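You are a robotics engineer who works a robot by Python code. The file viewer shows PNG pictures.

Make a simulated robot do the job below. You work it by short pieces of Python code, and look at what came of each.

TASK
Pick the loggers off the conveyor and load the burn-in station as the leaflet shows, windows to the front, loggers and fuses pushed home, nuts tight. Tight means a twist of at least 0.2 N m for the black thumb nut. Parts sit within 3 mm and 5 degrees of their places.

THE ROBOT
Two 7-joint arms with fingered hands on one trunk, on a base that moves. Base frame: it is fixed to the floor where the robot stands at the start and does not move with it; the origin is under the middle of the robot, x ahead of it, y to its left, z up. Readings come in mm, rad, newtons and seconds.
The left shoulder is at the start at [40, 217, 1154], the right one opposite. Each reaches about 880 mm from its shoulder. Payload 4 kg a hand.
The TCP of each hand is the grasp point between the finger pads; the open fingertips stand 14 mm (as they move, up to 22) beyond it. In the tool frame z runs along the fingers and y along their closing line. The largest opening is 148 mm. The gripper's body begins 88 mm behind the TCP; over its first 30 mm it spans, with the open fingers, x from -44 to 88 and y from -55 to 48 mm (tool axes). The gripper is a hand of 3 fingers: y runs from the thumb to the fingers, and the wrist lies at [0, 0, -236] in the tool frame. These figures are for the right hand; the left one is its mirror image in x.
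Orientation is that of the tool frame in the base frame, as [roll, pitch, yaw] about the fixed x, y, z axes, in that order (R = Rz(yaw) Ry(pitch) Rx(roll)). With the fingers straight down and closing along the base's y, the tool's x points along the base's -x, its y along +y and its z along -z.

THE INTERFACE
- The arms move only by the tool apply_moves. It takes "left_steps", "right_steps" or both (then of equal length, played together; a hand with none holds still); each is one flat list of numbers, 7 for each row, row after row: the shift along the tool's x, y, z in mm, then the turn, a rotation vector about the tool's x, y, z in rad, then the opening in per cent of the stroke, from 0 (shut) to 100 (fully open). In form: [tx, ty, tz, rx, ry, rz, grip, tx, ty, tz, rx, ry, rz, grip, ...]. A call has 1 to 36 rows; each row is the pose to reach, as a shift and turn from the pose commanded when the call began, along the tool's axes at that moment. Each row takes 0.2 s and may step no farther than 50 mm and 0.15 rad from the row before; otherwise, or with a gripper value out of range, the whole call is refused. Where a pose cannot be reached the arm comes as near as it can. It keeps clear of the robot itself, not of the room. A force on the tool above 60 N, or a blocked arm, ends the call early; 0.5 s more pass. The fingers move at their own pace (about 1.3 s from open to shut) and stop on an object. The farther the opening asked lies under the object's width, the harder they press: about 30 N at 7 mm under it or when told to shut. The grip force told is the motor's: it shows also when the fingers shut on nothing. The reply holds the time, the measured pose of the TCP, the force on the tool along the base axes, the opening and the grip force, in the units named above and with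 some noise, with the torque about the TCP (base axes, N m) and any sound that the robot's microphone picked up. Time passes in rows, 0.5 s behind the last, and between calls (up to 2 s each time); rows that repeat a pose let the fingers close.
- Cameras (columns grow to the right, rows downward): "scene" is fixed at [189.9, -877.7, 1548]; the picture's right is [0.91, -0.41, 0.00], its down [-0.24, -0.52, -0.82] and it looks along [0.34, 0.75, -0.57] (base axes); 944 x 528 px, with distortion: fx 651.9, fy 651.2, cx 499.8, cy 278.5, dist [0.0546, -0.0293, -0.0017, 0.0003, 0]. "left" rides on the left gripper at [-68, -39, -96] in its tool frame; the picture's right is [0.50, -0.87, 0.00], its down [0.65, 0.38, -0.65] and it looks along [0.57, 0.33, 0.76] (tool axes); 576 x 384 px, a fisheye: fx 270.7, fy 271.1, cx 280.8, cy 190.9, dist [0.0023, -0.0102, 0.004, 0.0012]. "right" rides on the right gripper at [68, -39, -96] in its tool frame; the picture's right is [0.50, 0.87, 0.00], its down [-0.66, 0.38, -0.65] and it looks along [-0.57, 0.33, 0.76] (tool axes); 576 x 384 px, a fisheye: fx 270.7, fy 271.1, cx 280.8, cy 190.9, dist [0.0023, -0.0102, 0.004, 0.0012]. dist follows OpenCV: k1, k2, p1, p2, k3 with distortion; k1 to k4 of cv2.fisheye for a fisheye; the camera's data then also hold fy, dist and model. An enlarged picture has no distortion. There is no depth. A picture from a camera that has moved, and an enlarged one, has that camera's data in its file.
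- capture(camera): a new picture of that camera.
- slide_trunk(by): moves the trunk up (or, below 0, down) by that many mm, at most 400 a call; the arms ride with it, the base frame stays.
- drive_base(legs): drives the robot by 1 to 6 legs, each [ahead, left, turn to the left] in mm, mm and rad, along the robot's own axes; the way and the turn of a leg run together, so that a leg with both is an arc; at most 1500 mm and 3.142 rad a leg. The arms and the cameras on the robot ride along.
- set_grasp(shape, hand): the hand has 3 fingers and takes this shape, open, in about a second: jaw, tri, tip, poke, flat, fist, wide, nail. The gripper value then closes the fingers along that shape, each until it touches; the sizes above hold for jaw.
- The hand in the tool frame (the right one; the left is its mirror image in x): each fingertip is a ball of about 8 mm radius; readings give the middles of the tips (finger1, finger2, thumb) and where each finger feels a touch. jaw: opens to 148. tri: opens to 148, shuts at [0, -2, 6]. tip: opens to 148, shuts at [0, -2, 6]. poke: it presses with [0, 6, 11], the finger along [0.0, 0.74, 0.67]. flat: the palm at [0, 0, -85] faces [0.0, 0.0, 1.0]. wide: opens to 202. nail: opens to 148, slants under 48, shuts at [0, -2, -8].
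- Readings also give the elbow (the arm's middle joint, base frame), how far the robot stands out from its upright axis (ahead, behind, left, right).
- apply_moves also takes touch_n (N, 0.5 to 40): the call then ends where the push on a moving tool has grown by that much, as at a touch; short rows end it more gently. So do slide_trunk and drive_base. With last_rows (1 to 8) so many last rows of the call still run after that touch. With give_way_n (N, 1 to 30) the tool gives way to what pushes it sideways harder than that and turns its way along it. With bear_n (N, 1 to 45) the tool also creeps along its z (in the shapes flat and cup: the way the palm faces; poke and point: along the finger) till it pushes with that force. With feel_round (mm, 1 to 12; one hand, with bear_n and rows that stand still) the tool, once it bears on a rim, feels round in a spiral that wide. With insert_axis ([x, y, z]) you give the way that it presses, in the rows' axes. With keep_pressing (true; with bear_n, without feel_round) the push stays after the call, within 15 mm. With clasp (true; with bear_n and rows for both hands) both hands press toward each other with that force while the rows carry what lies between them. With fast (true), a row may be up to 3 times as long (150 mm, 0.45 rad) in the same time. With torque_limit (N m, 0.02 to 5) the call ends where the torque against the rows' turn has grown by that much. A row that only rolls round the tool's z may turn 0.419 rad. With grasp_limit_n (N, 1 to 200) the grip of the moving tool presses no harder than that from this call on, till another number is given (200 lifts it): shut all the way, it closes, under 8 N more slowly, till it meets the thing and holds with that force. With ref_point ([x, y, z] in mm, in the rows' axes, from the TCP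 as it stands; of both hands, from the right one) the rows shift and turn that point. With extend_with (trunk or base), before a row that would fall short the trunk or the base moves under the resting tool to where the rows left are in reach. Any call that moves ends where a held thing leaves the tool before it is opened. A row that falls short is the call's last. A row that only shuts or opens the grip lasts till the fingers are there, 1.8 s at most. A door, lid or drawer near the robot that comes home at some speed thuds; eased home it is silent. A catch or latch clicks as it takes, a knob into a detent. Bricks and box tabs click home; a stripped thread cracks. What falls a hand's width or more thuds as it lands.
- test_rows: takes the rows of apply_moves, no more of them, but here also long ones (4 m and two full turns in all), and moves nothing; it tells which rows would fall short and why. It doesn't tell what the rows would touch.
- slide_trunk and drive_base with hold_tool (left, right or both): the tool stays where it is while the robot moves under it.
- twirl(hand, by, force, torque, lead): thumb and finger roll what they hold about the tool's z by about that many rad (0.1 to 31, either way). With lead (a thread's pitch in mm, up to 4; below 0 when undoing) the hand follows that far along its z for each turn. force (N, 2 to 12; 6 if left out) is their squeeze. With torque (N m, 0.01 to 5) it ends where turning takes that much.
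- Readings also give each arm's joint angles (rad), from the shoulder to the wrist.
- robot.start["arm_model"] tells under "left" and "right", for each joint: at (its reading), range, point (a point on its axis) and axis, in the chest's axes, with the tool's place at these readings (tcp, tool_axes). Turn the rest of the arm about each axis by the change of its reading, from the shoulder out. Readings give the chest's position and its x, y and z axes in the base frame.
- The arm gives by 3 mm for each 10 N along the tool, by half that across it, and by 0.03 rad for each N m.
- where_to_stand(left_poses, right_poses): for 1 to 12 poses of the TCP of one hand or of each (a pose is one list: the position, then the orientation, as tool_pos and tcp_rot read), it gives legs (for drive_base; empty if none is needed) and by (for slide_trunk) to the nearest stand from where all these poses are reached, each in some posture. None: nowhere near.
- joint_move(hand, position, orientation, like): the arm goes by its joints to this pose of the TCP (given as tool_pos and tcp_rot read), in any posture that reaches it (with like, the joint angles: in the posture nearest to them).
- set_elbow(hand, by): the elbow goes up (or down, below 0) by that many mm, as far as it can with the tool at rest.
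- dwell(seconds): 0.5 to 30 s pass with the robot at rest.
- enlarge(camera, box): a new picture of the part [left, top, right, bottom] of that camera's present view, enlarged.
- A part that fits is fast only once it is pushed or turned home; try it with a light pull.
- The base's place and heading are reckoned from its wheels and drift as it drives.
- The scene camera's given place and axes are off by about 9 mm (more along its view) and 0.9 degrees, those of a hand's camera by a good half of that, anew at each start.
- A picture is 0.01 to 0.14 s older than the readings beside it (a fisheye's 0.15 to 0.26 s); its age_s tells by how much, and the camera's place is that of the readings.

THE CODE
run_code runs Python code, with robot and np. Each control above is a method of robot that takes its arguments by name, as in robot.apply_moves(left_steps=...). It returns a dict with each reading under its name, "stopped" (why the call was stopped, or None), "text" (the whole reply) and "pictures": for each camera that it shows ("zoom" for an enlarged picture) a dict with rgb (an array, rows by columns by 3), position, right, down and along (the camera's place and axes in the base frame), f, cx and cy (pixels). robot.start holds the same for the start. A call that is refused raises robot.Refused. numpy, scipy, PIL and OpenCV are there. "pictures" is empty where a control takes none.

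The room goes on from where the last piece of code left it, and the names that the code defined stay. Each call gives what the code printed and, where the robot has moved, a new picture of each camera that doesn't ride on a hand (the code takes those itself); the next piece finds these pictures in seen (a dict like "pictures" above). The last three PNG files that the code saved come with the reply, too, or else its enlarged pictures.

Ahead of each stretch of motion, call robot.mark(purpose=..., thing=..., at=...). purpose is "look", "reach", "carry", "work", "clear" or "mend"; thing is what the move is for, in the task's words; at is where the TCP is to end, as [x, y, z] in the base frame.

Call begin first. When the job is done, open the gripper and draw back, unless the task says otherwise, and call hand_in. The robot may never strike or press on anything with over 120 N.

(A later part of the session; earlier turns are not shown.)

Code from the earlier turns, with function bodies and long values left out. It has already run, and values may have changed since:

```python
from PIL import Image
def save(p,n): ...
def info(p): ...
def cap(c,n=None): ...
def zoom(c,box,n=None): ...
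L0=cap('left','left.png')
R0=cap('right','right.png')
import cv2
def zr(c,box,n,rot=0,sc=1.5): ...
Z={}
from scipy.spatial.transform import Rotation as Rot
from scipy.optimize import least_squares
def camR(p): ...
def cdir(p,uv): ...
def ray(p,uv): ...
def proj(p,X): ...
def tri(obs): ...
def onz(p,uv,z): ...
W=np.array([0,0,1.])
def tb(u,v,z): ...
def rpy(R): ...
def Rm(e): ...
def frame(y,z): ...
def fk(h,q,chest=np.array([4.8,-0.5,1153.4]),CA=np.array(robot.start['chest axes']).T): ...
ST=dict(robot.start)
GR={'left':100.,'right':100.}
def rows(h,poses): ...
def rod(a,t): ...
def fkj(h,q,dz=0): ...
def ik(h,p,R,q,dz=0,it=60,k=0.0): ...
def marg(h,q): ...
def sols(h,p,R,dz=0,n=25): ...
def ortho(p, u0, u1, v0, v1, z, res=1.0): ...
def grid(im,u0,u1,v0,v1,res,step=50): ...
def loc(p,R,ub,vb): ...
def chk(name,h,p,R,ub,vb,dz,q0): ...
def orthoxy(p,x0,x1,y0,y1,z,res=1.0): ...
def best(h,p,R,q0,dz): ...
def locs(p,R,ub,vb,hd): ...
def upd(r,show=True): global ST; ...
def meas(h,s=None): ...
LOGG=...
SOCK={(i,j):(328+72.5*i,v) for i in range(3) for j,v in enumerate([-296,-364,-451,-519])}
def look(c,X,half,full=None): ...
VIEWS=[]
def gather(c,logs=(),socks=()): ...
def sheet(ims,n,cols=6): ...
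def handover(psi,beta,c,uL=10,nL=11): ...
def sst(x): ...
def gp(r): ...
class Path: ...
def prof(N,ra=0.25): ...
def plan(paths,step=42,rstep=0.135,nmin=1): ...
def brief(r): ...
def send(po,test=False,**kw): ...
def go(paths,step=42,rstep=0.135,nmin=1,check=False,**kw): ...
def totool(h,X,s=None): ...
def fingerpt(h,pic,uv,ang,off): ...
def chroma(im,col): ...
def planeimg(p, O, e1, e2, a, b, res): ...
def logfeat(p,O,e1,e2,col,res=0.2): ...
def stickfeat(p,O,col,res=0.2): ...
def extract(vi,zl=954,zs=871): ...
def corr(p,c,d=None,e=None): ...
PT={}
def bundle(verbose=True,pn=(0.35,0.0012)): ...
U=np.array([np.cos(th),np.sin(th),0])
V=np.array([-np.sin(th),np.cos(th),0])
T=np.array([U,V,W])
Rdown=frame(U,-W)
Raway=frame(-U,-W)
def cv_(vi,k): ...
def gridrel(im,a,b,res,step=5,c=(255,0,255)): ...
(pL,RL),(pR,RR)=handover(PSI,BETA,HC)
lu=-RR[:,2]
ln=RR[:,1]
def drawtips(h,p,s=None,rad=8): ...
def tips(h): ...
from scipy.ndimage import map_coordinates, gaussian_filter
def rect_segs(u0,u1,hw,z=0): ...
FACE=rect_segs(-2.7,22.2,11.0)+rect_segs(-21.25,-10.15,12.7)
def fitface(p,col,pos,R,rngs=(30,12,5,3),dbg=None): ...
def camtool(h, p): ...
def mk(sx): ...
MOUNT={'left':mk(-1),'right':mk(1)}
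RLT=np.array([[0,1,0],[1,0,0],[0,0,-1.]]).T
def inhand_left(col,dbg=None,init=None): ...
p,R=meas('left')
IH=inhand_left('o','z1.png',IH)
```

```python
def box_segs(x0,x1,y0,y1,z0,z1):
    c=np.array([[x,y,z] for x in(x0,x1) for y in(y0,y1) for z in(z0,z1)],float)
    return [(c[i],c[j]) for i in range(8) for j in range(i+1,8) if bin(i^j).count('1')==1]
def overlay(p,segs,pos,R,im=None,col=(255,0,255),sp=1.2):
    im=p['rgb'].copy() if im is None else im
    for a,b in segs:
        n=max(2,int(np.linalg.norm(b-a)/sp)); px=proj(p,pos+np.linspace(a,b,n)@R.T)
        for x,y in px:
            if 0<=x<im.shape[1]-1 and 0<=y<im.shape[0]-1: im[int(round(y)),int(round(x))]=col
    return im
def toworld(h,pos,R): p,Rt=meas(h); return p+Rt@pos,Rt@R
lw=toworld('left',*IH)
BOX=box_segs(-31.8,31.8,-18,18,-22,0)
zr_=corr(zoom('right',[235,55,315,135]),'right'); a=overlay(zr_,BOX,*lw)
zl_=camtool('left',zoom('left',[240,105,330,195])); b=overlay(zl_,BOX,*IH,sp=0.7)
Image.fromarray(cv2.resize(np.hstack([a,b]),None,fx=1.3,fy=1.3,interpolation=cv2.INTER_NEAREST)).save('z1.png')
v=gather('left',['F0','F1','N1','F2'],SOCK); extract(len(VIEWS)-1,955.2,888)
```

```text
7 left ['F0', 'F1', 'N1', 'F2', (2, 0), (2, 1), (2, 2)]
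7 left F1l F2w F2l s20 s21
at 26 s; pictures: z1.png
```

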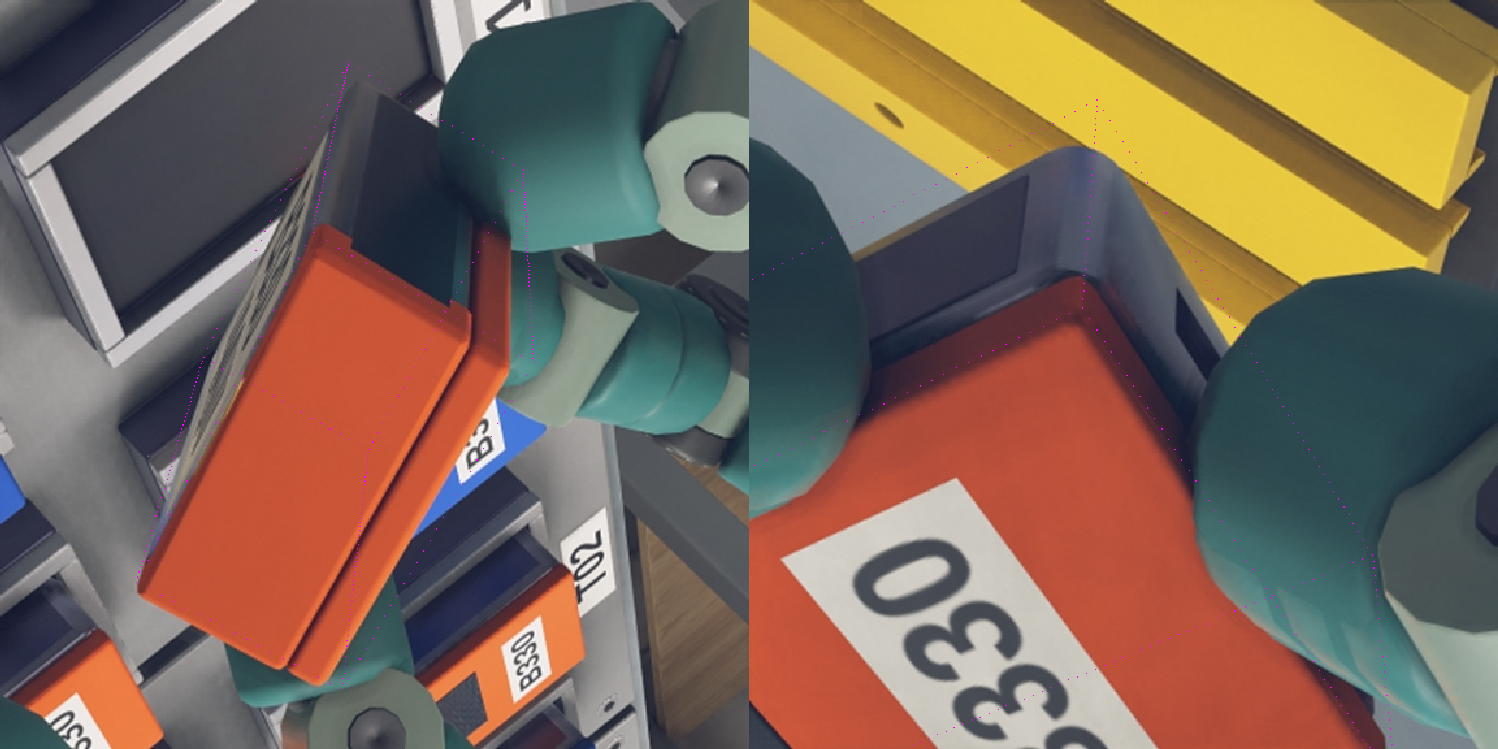

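```python
bundle(False); lw=toworld('left',*IH); zr_=corr(zoom('right',[235,55,315,135]),'right')
X,Y,Zz=lw[1].T
a=gridrel(planeimg(zr_,lw[0]+X*31.8-Zz*10,Zz,Y,20,28,0.1)[0],20,28,0.1)
b=gridrel(planeimg(zr_,lw[0]-Y*18-Zz*10,Zz,X,20,40,0.1)[0],20,40,0.1)
Image.fromarray(np.hstack([a,b])).save('z1.png')
# socket sizes
sv=cv_(2,(1,0)); O=tb(*SOCK[(1,0)],888.25)
a=gridrel(planeimg(cv_(1,(1,0)),O,U,V,32,32,0.12)[0],32,32,0.12); b=gridrel(planeimg(cv_(3,(1,0)),O,U,V,32,32,0.12)[0],32,32,0.12)
Image.fromarray(np.hstack([a,b])).save('z2.png')
```

```text
left [-2.37  1.21  9.25] [-1.67 -4.   -3.31] sd [0.36 0.53 0.49] [0.92 1.4  1.25]
right [-2.82 -0.86 -5.75] [0.52 0.31 7.22] sd [0.53 0.58 0.73] [0.99 1.27 1.34]
scene [-12.69   3.5    0.81] [ 8.49  6.9  -1.71] sd [1.8 1.5 2.3] [1.82 2.1  1.82]
z [954.09 887.35 878.  ] [ 0.63  0.76 50.  ] rms 0.274572268025222 worst [(1, 'N0l', np.float64(1.0)), (3, 'F0l', np.float64(0.8)), (4, 'N0l', np.float64(0.7)), (1, 'F3w', np.float64(0.6))]
 view 0 [-0.15  0.17  0.23] [-0.85 -0.27 -0.53]
 view 1 [0.3  0.37 0.37] [ 0.04 -0.07 -0.13]
 view 2 [-0.02  0.01  0.  ] [ 0.08  0.07 -0.02]
 view 3 [-0.2  -0.23 -0.06] [ 1.1  -0.79  0.58]
 view 4 [ 0.16 -0.19 -0.5 ] [0.1  0.83 0.18]
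 view 5 [ 0.26 -0.05  0.12] [-0.02  0.35 -1.09]
 view 6 [-0.11 -0.12 -0.35] [-1.13  0.89 -0.18]
 view 7 [-0.29  0.08  0.13] [ 0.68 -1.12  1.39]
at 26 s; pictures: z1.png, z2.png
```

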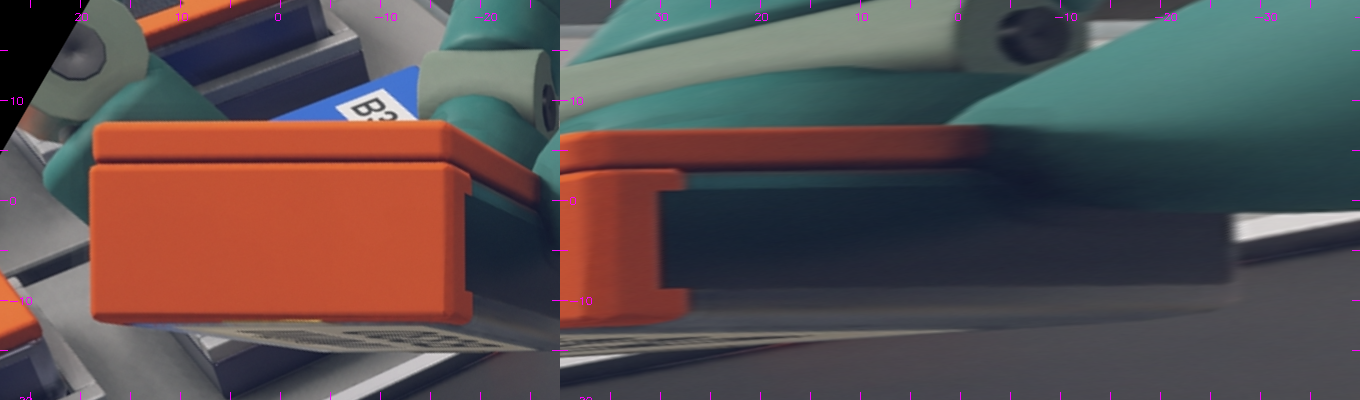

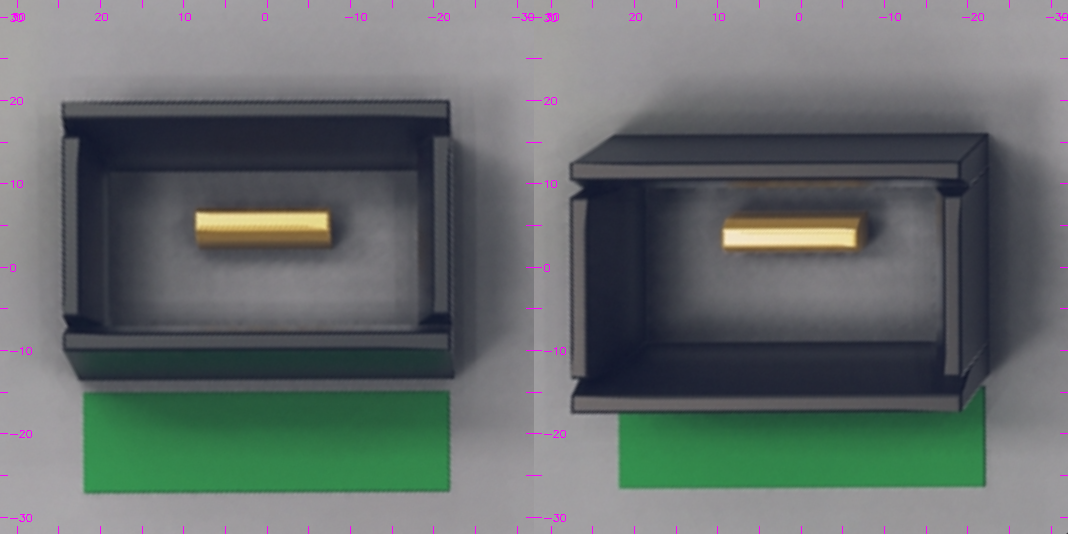

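```python
for k in SOCK: SOCK[k]=tuple((T@PT['s%d%d'%k])[:2]+[28.3,0])
ZS=887.4; ZL=954.2
IH=inhand_left('o',None,IH)
BOX=box_segs(-32,32,-18,18,-20,0)
def drawtips_t(h,p,tp,rad=8):
    im=p['rgb'].copy()
    for C in np.array(tp):
        d=C-np.array(p['position']); d/=np.linalg.norm(d); a=np.cross(d,[0.3,0.2,1]); a/=np.linalg.norm(a); b=np.cross(d,a)
        for x,y in proj(p,[C+rad*(a*np.cos(t)+b*np.sin(t)) for t in np.linspace(0,6.28,40)]): cv2.circle(im,(int(round(x)),int(round(y))),1,(255,255,0),-1)
    return im
z=camtool('left',zoom('left',[200,100,360,260]))
im=drawtips_t('left',z,[[-22.1,12.2,5.1],[24,13.2,5.1],[0,-11.9,4.8]])
Image.fromarray(cv2.resize(overlay(z,BOX,*IH,im=im,sp=0.2),None,fx=1.5,fy=1.5)).save('z1.png')
```

```text
in left hand [ 0.32 25.27  2.38] rot(mrad) [34.39  3.78  1.94] (197, 204, 0.26)
at 26 s; pictures: z1.png
```

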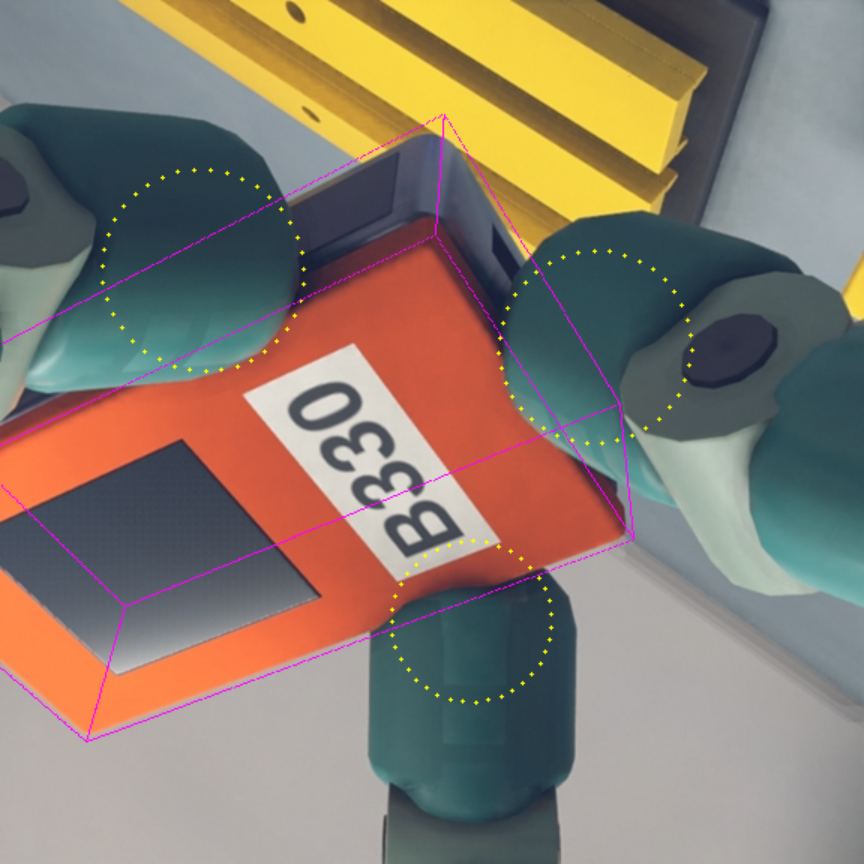

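```python
RRL=np.array([[0,-1,0],[0,0,1],[-1,0,0.]]).T   # right tool axes in the logger frame
def right_target(IH):
    pos,R=toworld('left',*IH); return pos+R@np.array([27,0,0.5]),R@RRL
pg,Rg=right_target(IH)
robot.mark(purpose='reach',thing='orange logger',at=pg.tolist())
r=go([Path('right',[pg-Rg[:,2]*50,pg],Rg,rr=(0,0.6))],step=22,check=True,touch_n=6)
p,R=meas('right'); print('off',R.T@(pg-p),Rot.from_matrix(R.T@Rg).as_rotvec()*1000)
IH=inhand_left('o',None,IH)
zoom('right',[170,40,410,280],'z1.png'); save(cap('left'),'z2.png')
```

```text
t=30.1 stopped=None
 L uvz=[ 384.6 -185.4 1033.1] F=[-0.4 -0.1 -1. ] Tq=[0.   0.01 0.04] open=27.5 gf=14.8 q=[ 1.9   0.1  -1.72  2.14 -2.52  1.24 -2.05]
 R uvz=[ 412.1 -214.  1067.8] F=[-0.   0.4  0.6] Tq=[0.03 0.   0.  ] open=52.1 gf=0.0 q=[ 1.77  0.82 -1.66  1.45 -1.31  2.04  0.9 ]
  >> left_touch: [[-17.9, 11.4, 5.3], [17.8, 12.0, 4.9], [-0.3, -6.9, 4.6]]
  >> right joints allow a turn about the tool's z of: [2.443, -3.84]
off [2.31 0.83 0.05] [ 0.98  1.3  -5.41]
in left hand [-0.26 24.5   2.08] rot(mrad) [14.4   2.81 25.91] (199, 204, 0.29)
at 30 s; pictures: scene, z1.png, z2.png
```

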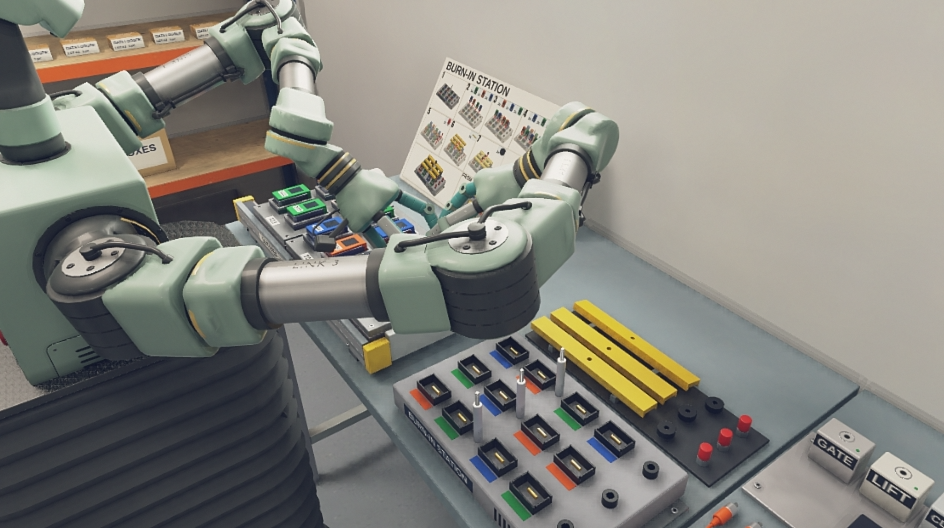

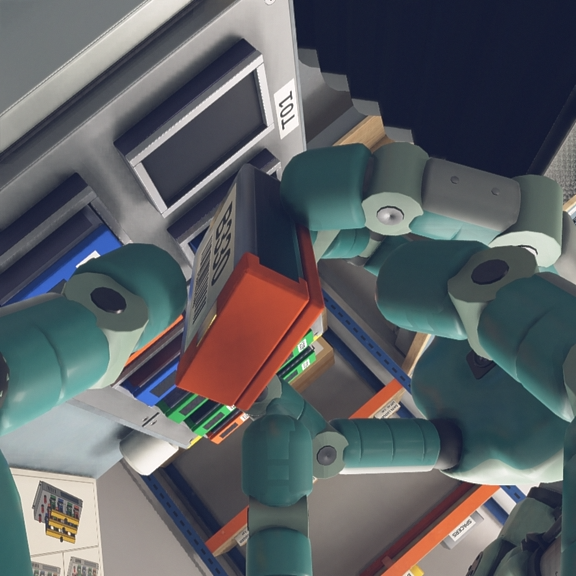

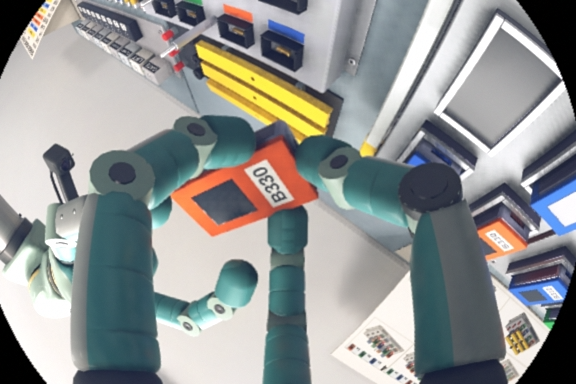

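```python
for i in range(3): IH=inhand_left('o',None,IH)
pg,Rg=right_target(IH)
p,R=meas('right'); print('off',R.T@(pg-p),Rot.from_matrix(R.T@Rg).as_rotvec()*1000)
g=GR['right']
r=send({'right':[(pg,Rg,g),(pg,Rg,0)]},grasp_limit_n=22); tips('right'); tips('left')
IH=inhand_left('o',None,IH)
lw=toworld('left',*IH); p,R=meas('right'); print('in right',R.T@(lw[0]-p),Rot.from_matrix(R.T@lw[1]@RRL).as_rotvec()*1000)
zoom('right',[170,40,410,280],'z1.png'); zoom('left',[130,100,370,340],'z2.png')
```

```text
in left hand [-0.26 24.5   2.08] rot(mrad) [14.37  2.99 25.78] (195, 204, 0.24)
in left hand [-0.26 24.5   2.08] rot(mrad) [14.37  2.95 25.8 ] (196, 204, 0.25)
in left hand [-0.26 24.5   2.08] rot(mrad) [14.32  2.94 25.82] (195, 204, 0.24)
off [3.75 1.56 1.05] [ 21.02 -22.61  -5.03]
t=33.5 stopped=None
 L uvz=[ 385.  -185.5 1033.5] F=[ 2.1 -1.2  1.1] Tq=[-0.04  0.03  0.02] open=27.2 gf=15.3 q=[ 1.9   0.1  -1.72  2.14 -2.51  1.24 -2.05]
 R uvz=[ 407.3 -215.6 1068.7] F=[-2.3  1.6  0. ] Tq=[0. 0. 0.] open=19.8 gf=21.6 q=[ 1.77  0.85 -1.64  1.5  -1.31  2.    0.94]
  >> left_touch: [[-17.2, 11.7, 4.0], [19.6, 11.8, 4.3], [-0.3, -7.7, 5.4]]
  >> right_touch: [-, -, [-0.5, -22.4, 5.3]]
  >> right joints allow a turn about the tool's z of: [2.094, -3.84]
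right tips [[5.2, 2.8, 5.8], [-6.2, 3.6, 5.1], [0.3, -26.7, 4.8]] {'right_touch': [None, None, [-0.5, -22.4, 5.3]]}
left tips [[-21.8, 10.4, 3.6], [24.0, 10.7, 4.6], [-0.7, -12.9, 5.1]] {'left_touch': [[-17.2, 11.7, 4.0], [19.6, 11.8, 4.3], [-0.3, -7.7, 5.4]]}
in left hand [ 1.04 24.29  1.91] rot(mrad) [  2.13  -4.4  -12.94] (153, 204, 0.35)
in right [-2.55 -0.7  27.07] [14.07 38.6  12.86]
at 34 s; pictures: scene, z1.png, z2.png
```

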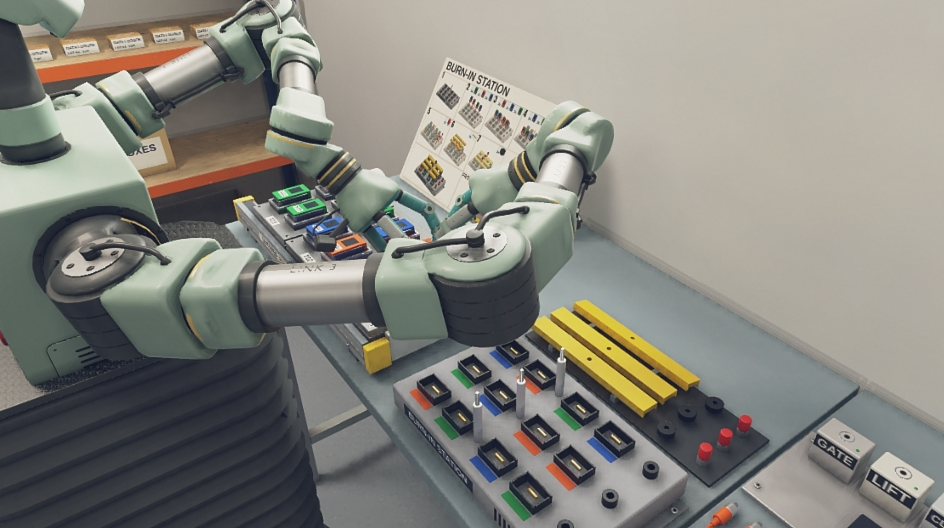

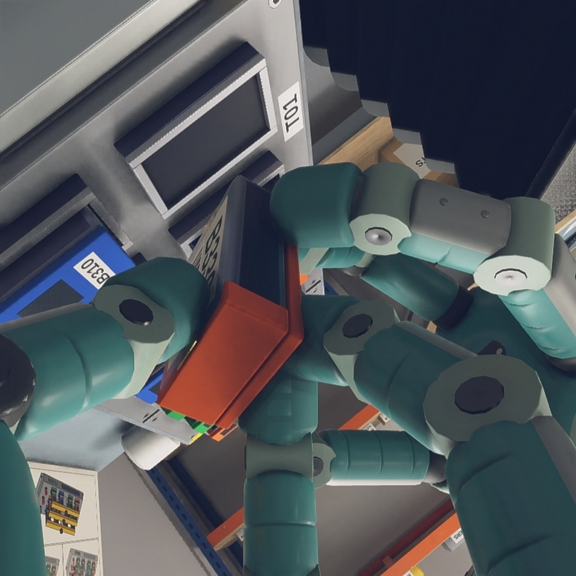

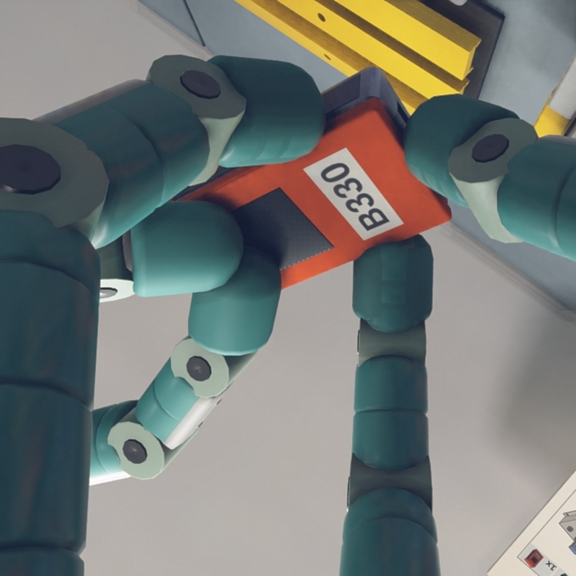

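```python
def right_target(IH):
    pos,R=toworld('left',*IH); return pos+R@np.array([27,0,-2.5]),R@RRL
NOM=(np.array([0.3,24.6,2.1]),Rot.from_rotvec([0.015,0,0.003]).as_matrix()@RLT)
pg,Rg=right_target(NOM)
p,R=meas('right'); print('off',R.T@(pg-p),Rot.from_matrix(R.T@Rg).as_rotvec()*1000)
robot.mark(purpose='mend',thing='orange logger',at=pg.tolist())
g=gp(31)
r=send({'right':[(p,R,g),(pg,Rg,g),(pg,Rg,g),(pg,Rg,0)]},grasp_limit_n=22); tips('right'); tips('left')
IH=inhand_left('o',None,IH)
lw=toworld('left',*IH); p,R=meas('right'); print('in right',R.T@(lw[0]-p),Rot.from_matrix(R.T@lw[1]@RRL).as_rotvec()*1000)
zoom('right',[170,40,410,280],'z1.png'); zoom('left',[130,100,370,340],'z2.png')
```

```text
off [-2.41 -3.35 -0.26] [ 1.22 22.64  8.49]
t=37.0 stopped=None
 L uvz=[ 384.7 -185.3 1033.1] F=[ 0.1 -0.1  0.4] Tq=[ 0.02  0.01 -0.03] open=27.3 gf=14.5 q=[ 1.9   0.1  -1.72  2.14 -2.52  1.24 -2.05]
 R uvz=[ 412.5 -215.4 1065.5] F=[-0.1 -0.8 -0.6] Tq=[-0.05 -0.02 -0.02] open=25.6 gf=22.2 q=[ 1.78  0.82 -1.66  1.46 -1.33  2.04  0.91]
  >> left_mean force: [0.04, 0.22, -0.62]
  >> left_touch: [[-17.4, 10.4, 4.0], [18.7, 11.0, 4.8], [-0.5, -7.7, 4.9]]
  >> right_mean force: [0.14, 0.07, 0.03]
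  >> right_touch: [[12.8, 1.7, 4.7], [-14.0, 2.2, 4.8], [0.7, -17.8, 5.5]]
  >> right joints allow a turn about the tool's z of: [2.443, -3.84]
right tips [[13.5, 9.0, 6.3], [-13.7, 9.8, 4.5], [0.1, -24.1, 6.3]] {'right_touch': [[12.8, 1.7, 4.7], [-14.0, 2.2, 4.8], [0.7, -17.8, 5.5]]}
left tips [[-21.8, 10.4, 3.6], [24.0, 10.7, 4.6], [-0.7, -12.9, 5.1]] {'left_touch': [[-17.4, 10.4, 4.0], [18.7, 11.0, 4.8], [-0.5, -7.7, 4.9]]}
in left hand [ 0.07 23.82  1.4 ] rot(mrad) [-16.51  -2.92  15.77] (190, 204, 0.31)
in right [ 2.02  4.41 28.05] [ 27.84 -11.99  -2.42]
at 37 s; pictures: scene, z1.png, z2.png
```

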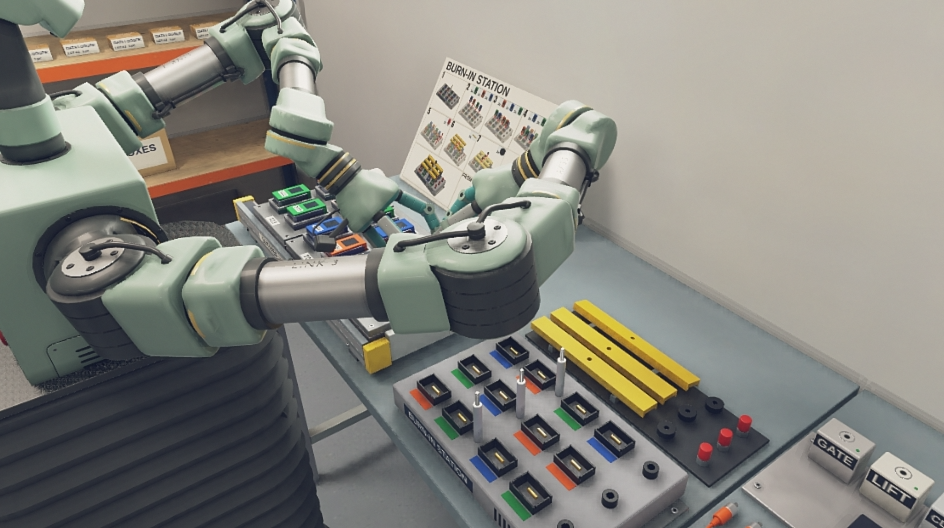

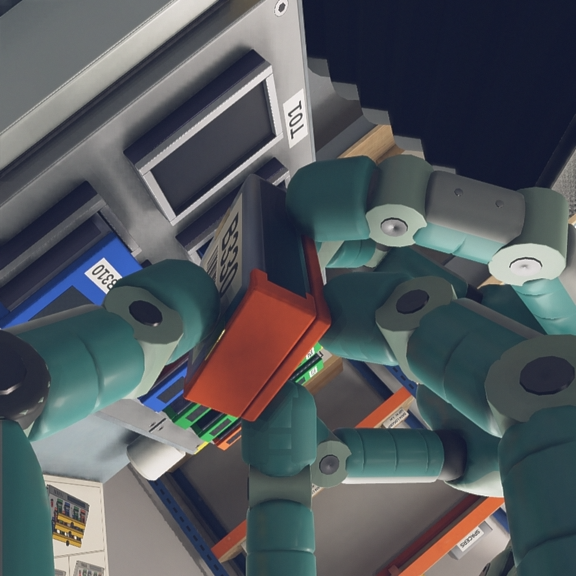

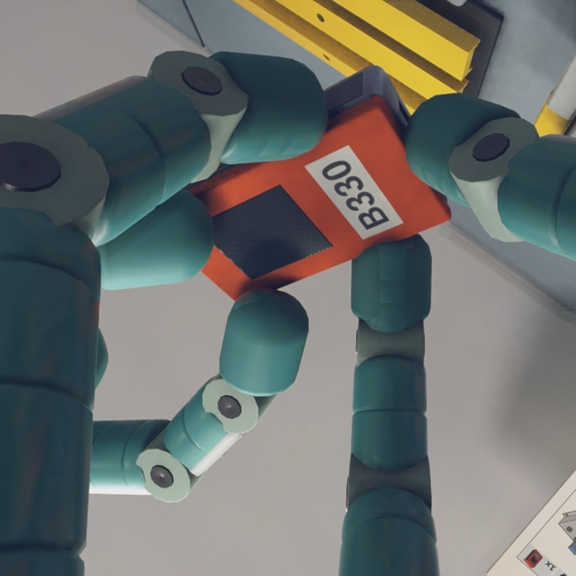

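```python
p,R=meas('left')
robot.mark(purpose='clear',thing='orange logger',at=p.tolist())
r=send({'left':[(p,R,gp(35))]}); tips('right'); tips('left')
IH=inhand_left('o',None,IH)
lw=toworld('left',*IH); p,R=meas('right'); IR=(R.T@(lw[0]-p),R.T@lw[1]); print('in right',IR[0],Rot.from_matrix(IR[1]@RRL).as_rotvec()*1000)
zr_=camtool('right',zoom('right',[235,95,335,235])); 
Image.fromarray(cv2.resize(overlay(zr_,BOX,*IR,sp=0.2),None,fx=1.6,fy=1.6)).save('z1.png')
X,Y,Zz=IR[1].T
a=gridrel(planeimg(zr_,IR[0]-Zz*20,-Y,X,25,40,0.1)[0],25,40,0.1)
b=gridrel(planeimg(zr_,IR[0]-Y*18-Zz*10,Zz,X,20,40,0.1)[0],20,40,0.1)
Image.fromarray(np.vstack([a,b])).save('z2.png')
```

```text
t=38.4 stopped=None
 L uvz=[ 384.6 -185.3 1033.2] F=[-0.1  0.  -0.4] Tq=[ 0.   -0.03  0.01] open=55.3 gf=0.1 q=[ 1.9   0.1  -1.72  2.14 -2.52  1.24 -2.05]
 R uvz=[ 412.5 -215.4 1065.4] F=[ 0.1 -0.1  0.9] Tq=[-0.01  0.05 -0.03] open=24.1 gf=22.1 q=[ 1.78  0.82 -1.66  1.46 -1.33  2.04  0.91]
  >> left_mean force: [0.25, -0.2, 0.48]
  >> right_mean force: [0.03, -0.06, -0.03]
  >> right_touch: [[5.2, 1.5, 3.5], [-4.8, 1.8, 4.2], [-0.2, -19.2, 5.3]]
  >> left joints allow a turn about the tool's z of: [2.269, -5.585]
right tips [[5.9, 5.6, 3.0], [-5.9, 6.0, 2.0], [-0.7, -23.2, 5.2]] {'right_touch': [[5.2, 1.5, 3.5], [-4.8, 1.8, 4.2], [-0.2, -19.2, 5.3]]}
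left tips [[-31.2, 17.6, 5.9], [31.4, 17.6, 6.0], [0.1, -34.2, 5.6]] {'left_touch': [[-17.4, 10.4, 4.0], [18.7, 11.0, 4.8], [-0.5, -7.7, 4.9]]}
in left hand [ 0.4  25.12  1.86] rot(mrad) [22.19 -7.44  3.48] (159, 204, 0.29)
in right [ 1.83  4.21 26.65] [-8.82 -1.05  2.21]
at 38 s; pictures: scene, z1.png, z2.png
```

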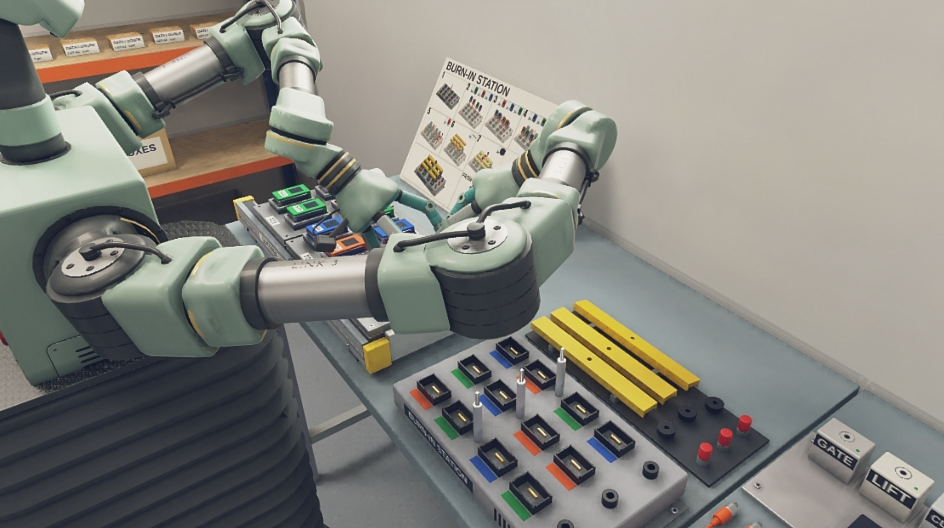

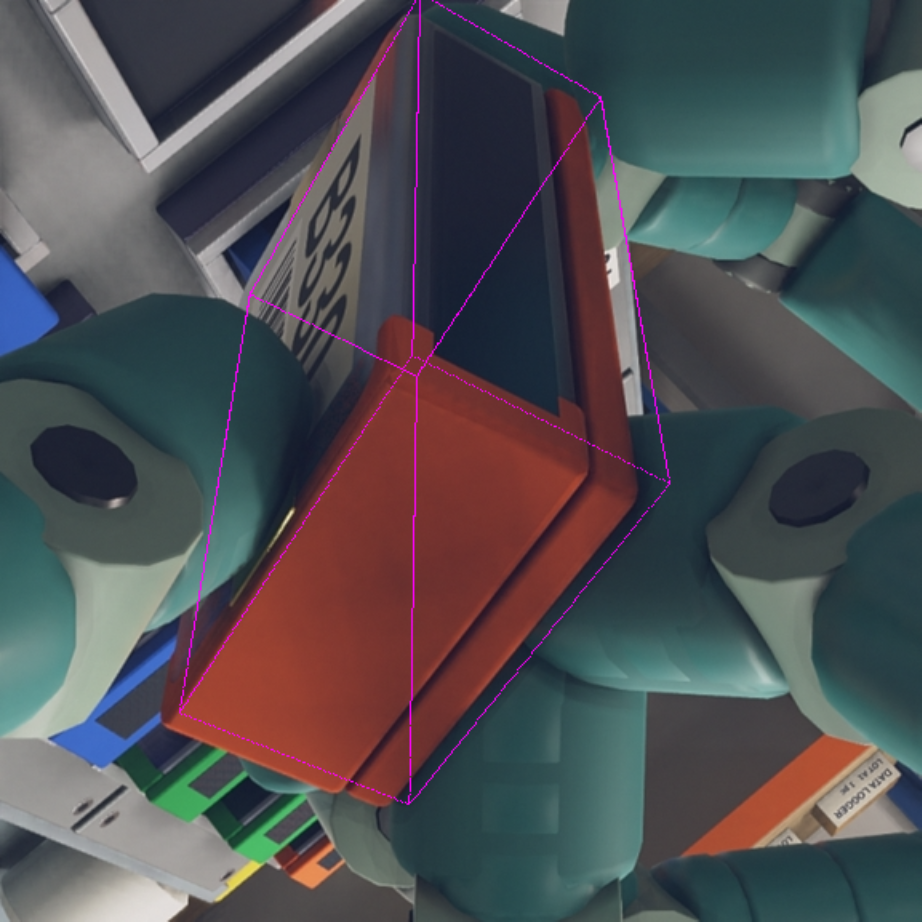

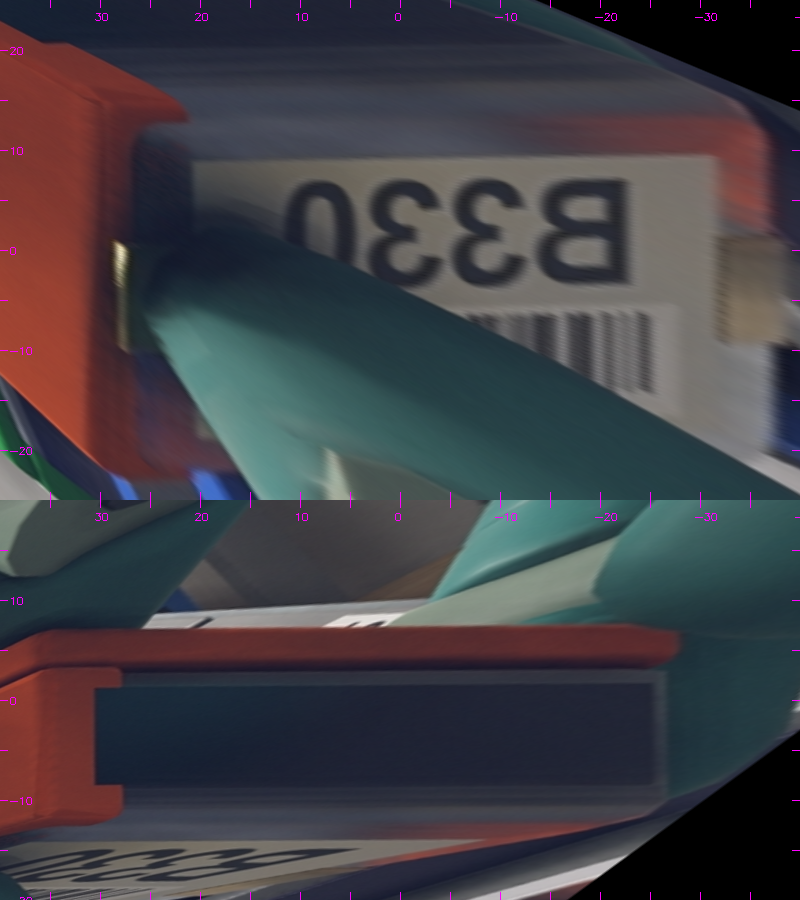

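```python
fl=cap('left','z1.png'); fr=cap('right','z2.png')
def fpt(h,pic,uv,ang,off):
    o,d=ray(camtool(h,pic),uv); ang=np.radians(ang)
    e=np.array([np.cos(ang),np.sin(ang),0]); n=np.array([-e[1],e[0],0]); n*=np.sign(n@o)
    t=(off-n@o)/(n@d); X=o+t*d; return np.array([X@e,X[2]])
f=VIEWS[4]['full']
for off in(9,10.5,12):
    print(off,'L35 finger',fpt('left',f,(98,173),150,off),fpt('left',f,(172,124),150,off-1),'thumb',fpt('left',f,(483,174),-90,off),fpt('left',f,(390,141),-90,off-1))
    f2=VIEWS[6]['full']; print(off,'R34 finger',fpt('right',f2,(446,187),30,off),fpt('right',f2,(387,144),30,off-1),'thumb',fpt('right',f2,(130,187),-90,off),fpt('right',f2,(206,157),-90,off-1))
```

```text
9 L35 finger [ 60.32 -44.4 ] [50.99 -9.72] thumb [ 61.39 -44.74] [ 43.52 -14.66]
9 R34 finger [ 59.01 -45.56] [ 49.42 -12.74] thumb [ 59.46 -44.82] [ 40.69 -15.11]
10.5 L35 finger [ 59.66 -45.71] [ 50.61 -11.99] thumb [ 60.62 -45.98] [ 43.25 -16.7 ]
10.5 R34 finger [ 58.54 -46.82] [ 49.18 -14.74] thumb [ 59.08 -46.16] [ 40.76 -17.14]
12 L35 finger [ 59.01 -47.02] [ 50.24 -14.26] thumb [ 59.85 -47.22] [ 42.98 -18.74]
12 R34 finger [ 58.07 -48.08] [ 48.94 -16.74] thumb [ 58.69 -47.49] [ 40.84 -19.17]
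at 38 s; pictures: z1.png, z2.png
```

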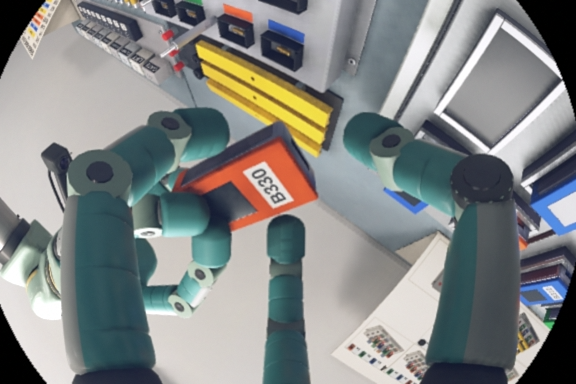

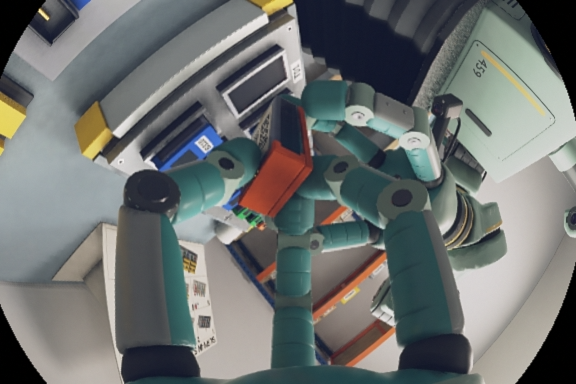

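```python
sst_=corr(Z['s_st'],'scene'); 
# start picture of the right camera (before the drive) is left out; use scene + the two later right views
v1=cv_(1,None); v3=cv_(3,None); s_=corr(Z['s_sock'],'scene')
for nm,uv,u0 in[('post1',(170,381),319.9),('post2',(402,261),389.9),('post3',(616,150),459.9)]:
    o,d=ray(s_,uv); t=(-407.8-o@V)/(d@V); print(nm,T@(o+t*d))
for nm,uv in[('sh1',(171,440)),('sh2',(401,321)),('sh3',(611,209))]:
    o,d=ray(s_,uv); t=(-407.8-o@V)/(d@V); print(nm,T@(o+t*d))
print({k:np.round(v,1) for k,v in SOCK.items()})
def handpts(h,r,p,R):
    S=[]
    for ang,rr in zip((30,150,-90),r if np.ndim(r) else [r]*3):
        e=np.array([np.cos(np.radians(ang)),np.sin(np.radians(ang)),0]); ch=[e*rr+[0,0,6],e*(rr+11)+[0,0,-13],e*(0.6*rr+38)+[0,0,-45],e*33+[0,0,-88]]
        S.append(np.r_[ch[0],8])
        for a,b,n in zip(ch,ch[1:],(3,4,4)):
            for t in np.linspace(0,1,n+1)[1:]: S.append(np.r_[a+(b-a)*t,10.5])
    for z,rad in[(-112,30),(-135,48),(-170,42),(-210,45),(-250,55)]: S.append([0,0,z,rad])
    for ang in(30,150,-90): S.append([33*np.cos(np.radians(ang)),33*np.sin(np.radians(ang)),-103,18])
    sx=1 if h=='right' else -1; S.append([74*sx,-43,-106,24]); S.append([50*sx,-29,-115,12])
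    S=np.array(S,float); return p+S[:,:3]@R.T,S[:,3]
def boxdist(P,c,R,hs):
    q=np.abs((P-c)@R)-hs; return np.linalg.norm(np.maximum(q,0),axis=1)+np.minimum(q.max(1),0)
INNEST=set(LOGG)-{'N0'}; LOADED=set(); MORE={}
def envboxes(skip=()):
    B={'station':(tb(388,-430,866),(121,185,21.4)),'conv':(tb(395,75,885),(135,290,46)),'table':(tb(560,-100,828),(310,560,20)),'column':(tb(40,-25,900),(150,135,130)),'chest':(tb(-10,-25,1150),(85,140,140))}
    for i in range(3): B['post%d'%i]=(tb(319.9+70*i,-407.7,930),(5.5,5.5,45))
    for k in LOGG:
        B['nest'+k]=(tb(*LOGG[k],934),(38,24,4))
        if k in INNEST: B[k]=(tb(*LOGG[k],944.2),(32,18,10))
    for k in SOCK:
        B['sock%d%d'%k]=(tb(*SOCK[k],895),(14.5,22.5,8))
        if k in LOADED: B['L%d%d'%k]=(tb(*SOCK[k],920),(10,18,33))
    B.update(MORE)
    return {k:v for k,v in B.items() if k not in skip}
def boxpts(hs,c0=(0,0,0)):
    g=[np.linspace(-a,a,max(2,int(a/5)+1)) for a in hs]; return np.array(np.meshgrid(*g)).reshape(3,-1).T+c0
def clear(po,held=None,skip=(),rads=None,start=0):
    # held: (hand, pos, R) of a logger in that tool's frame
    N=len(next(iter(po.values()))); B=envboxes(skip); best={}
    def note(k,d,i):
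        if k not in best or d<best[k][0]: best[k]=(round(float(d),1),i)
    prev={h:meas(h)+(GR[h],) for h in('left','right')}
    for i in range(N):
      for f_ in(0.5,1):
        if i<start: continue
        H={}
        for h in('left','right'):
            a=po[h][i-1] if h in po and i>0 else prev[h]; b=po[h][i] if h in po else prev[h]
            p=a[0]+(b[0]-a[0])*f_; R=a[1]@Rot.from_rotvec(Rot.from_matrix(a[1].T@b[1]).as_rotvec()*f_).as_matrix(); g=b[2]
            r_=8+g*0.74 if g>1 else [np.hypot(*t[:2]) for t in ST[h+'_fingertips']]
            H[h]=handpts(h,r_,p,R)+(p,R)
        note('hands',(np.linalg.norm(H['left'][0][:,None]-H['right'][0][None],axis=2)-H['left'][1][:,None]-H['right'][1][None]).min(),i)
        for k,(c,hs) in B.items():
            for h in po: note(h[0]+':'+k,(boxdist(H[h][0],c,T.T,np.array(hs))-H[h][1]).min(),i)
        if held:
            h,pos,Rl=held[:3]; hs,c0=(held[3],held[4]) if len(held)>3 else ((32,18,10),(0,0,-10)); o='left' if h=='right' else 'right'; p,R=H[h][2:]
            c=p+R@(pos+Rl@np.array(c0)); note('held:'+o,(boxdist(H[o][0],c,R@Rl,np.array(hs))-H[o][1]).min(),i)
            Pb=c+boxpts(hs)@(R@Rl).T
            for k,(cc,hh) in B.items(): note('held:'+k,boxdist(Pb,cc,T.T,np.array(hh)).min(),i)
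    print('clearance',sorted([(v[0],k,v[1]) for k,v in best.items()])[:5],'rows',N); return min(v[0] for v in best.values())
for k in LOGG: LOGG[k]=tuple((T@(PT[k+'w']+PT[k+'l'])/2)[:2]+[3,0])
IR=(np.array([-0.2,1.7,26.7]),RRL.T)
pl,Rl=meas('left'); pr,Rr=meas('right')
pF=tb(LOGG['F0'][0]-22,LOGG['F0'][1],990); pS=tb(SOCK[(2,1)][0]-8.3,SOCK[(2,1)][1],903+59+14)
PL=Path('left',[pl+ln*50,tb(400,-120,1050),pF+W*20,pF],Rdown,rr=(0.2,0.9)); PR=Path('right',[pr+lu*15-V*15,tb(440,-300,1075),pS+W*70,pS],Raway,rr=(0.1,0.8))
po=plan([PL,PR],step=35); clear(po,('right',)+IR); print(send(po,test=True))
```

```text
post1 [ 321.11 -407.8   971.21]
post2 [ 390.71 -407.8   971.6 ]
post3 [ 460.33 -407.8   972.09]
sh1 [ 321.06 -407.8   951.74]
sh2 [ 391.02 -407.8   951.31]
sh3 [ 460.2  -407.8   952.09]
{(0, 0): array([ 320.7, -300.2]), (0, 1): array([ 321.1, -366. ]), (0, 2): array([ 321.4, -450.2]), (0, 3): array([ 321.8, -516.1]), (1, 0): array([ 390.7, -299.7]), (1, 1): array([ 391. , -365.8]), (1, 2): array([ 391.4, -449.8]), (1, 3): array([ 391.8, -515.7]), (2, 0): array([ 460.8, -299.4]), (2, 1): array([ 461.1, -365.4]), (2, 2): array([ 461.5, -449.4]), (2, 3): array([ 461.7, -515.4])}
clearance [(2.4, 'held:left', 0), (14.3, 'held:sock21', 19), (15.9, 'r:post2', 19), (18.8, 'hands', 0), (19.0, 'held:post2', 18)] rows 20
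every row is in reach
at 38 s; pictures: scene
```

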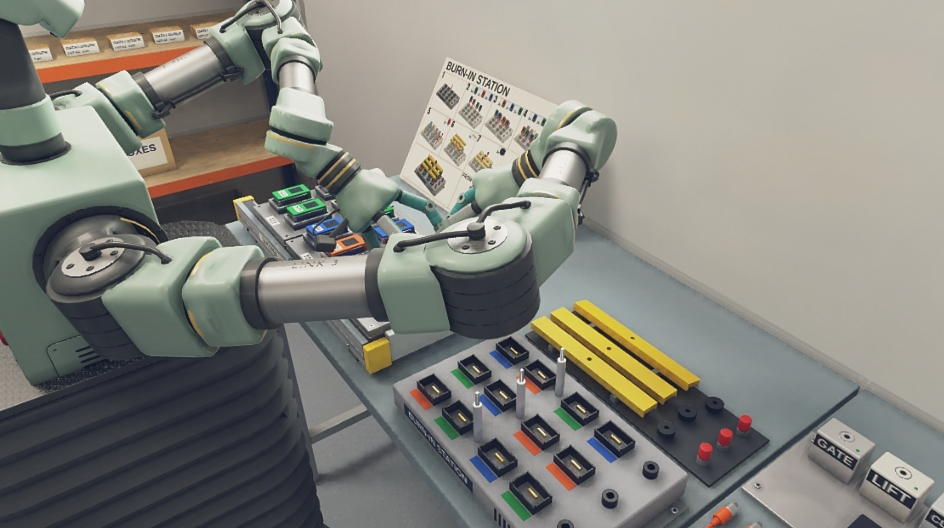

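```python
PR=Path('right',[pr+lu*22-ln*12,tb(440,-300,1075),pS+W*70,pS],Raway,rr=(0.1,0.8))
po=plan([PL,PR],step=35); clear(po,('right',)+IR)
robot.mark(purpose='carry',thing='orange logger',at=pS.tolist())
r=send(po); tips('right')
save(cap('right'),'z1.png')
zr_=camtool('right',zoom('right',[205,55,365,245]))
im=overlay(zr_,BOX,*IR,sp=0.2)
def socket_segs(): 
    return rect_segs(-14.5,14.5,22.5,0)+rect_segs(-14.5,14.5,22.5,16)+rect_segs(-10.5,10.5,18.5,0)
p,R=meas('right'); im=overlay(zr_,socket_segs(),R.T@(tb(*SOCK[(2,1)],ZS)-p),R.T@T.T,im=im,col=(0,255,255),sp=0.3)
Image.fromarray(cv2.resize(im,None,fx=1.7,fy=1.7)).save('z2.png')
```

```text
clearance [(1.9, 'held:left', 0), (14.3, 'held:sock21', 19), (15.9, 'r:post2', 19), (18.5, 'hands', 0), (19.0, 'held:post2', 18)] rows 20
t=43.0 stopped=None
 L uvz=[ 429.2 -124.6  989.4] F=[-1.3  1.  -0.4] Tq=[-0.01  0.01 -0.02] open=54.5 gf=0.1 q=[ 1.89 -0.06 -1.77  1.41 -1.74  1.7  -2.26]
 R uvz=[ 451.2 -365.2  976.5] F=[-0.  -0.5 -0.8] Tq=[0.01 0.04 0.  ] open=23.7 gf=22.3 q=[ 1.92  1.   -1.87  1.78 -1.98  1.84  0.17]
  >> right_touch: [[4.3, 3.7, 3.7], [-2.6, 3.1, 4.0], [-0.5, -19.0, 5.3]]
  >> left joints allow a turn about the tool's z of: [0.698, -5.76]
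  >> right joints allow a turn about the tool's z of: [3.316, -3.142]
right tips [[6.2, 5.7, 1.8], [-5.3, 7.1, 1.6], [-0.7, -23.2, 5.2]] {'right_touch': [[4.3, 3.7, 3.7], [-2.6, 3.1, 4.0], [-0.5, -19.0, 5.3]]}
at 43 s; pictures: scene, z1.png, z2.png
```

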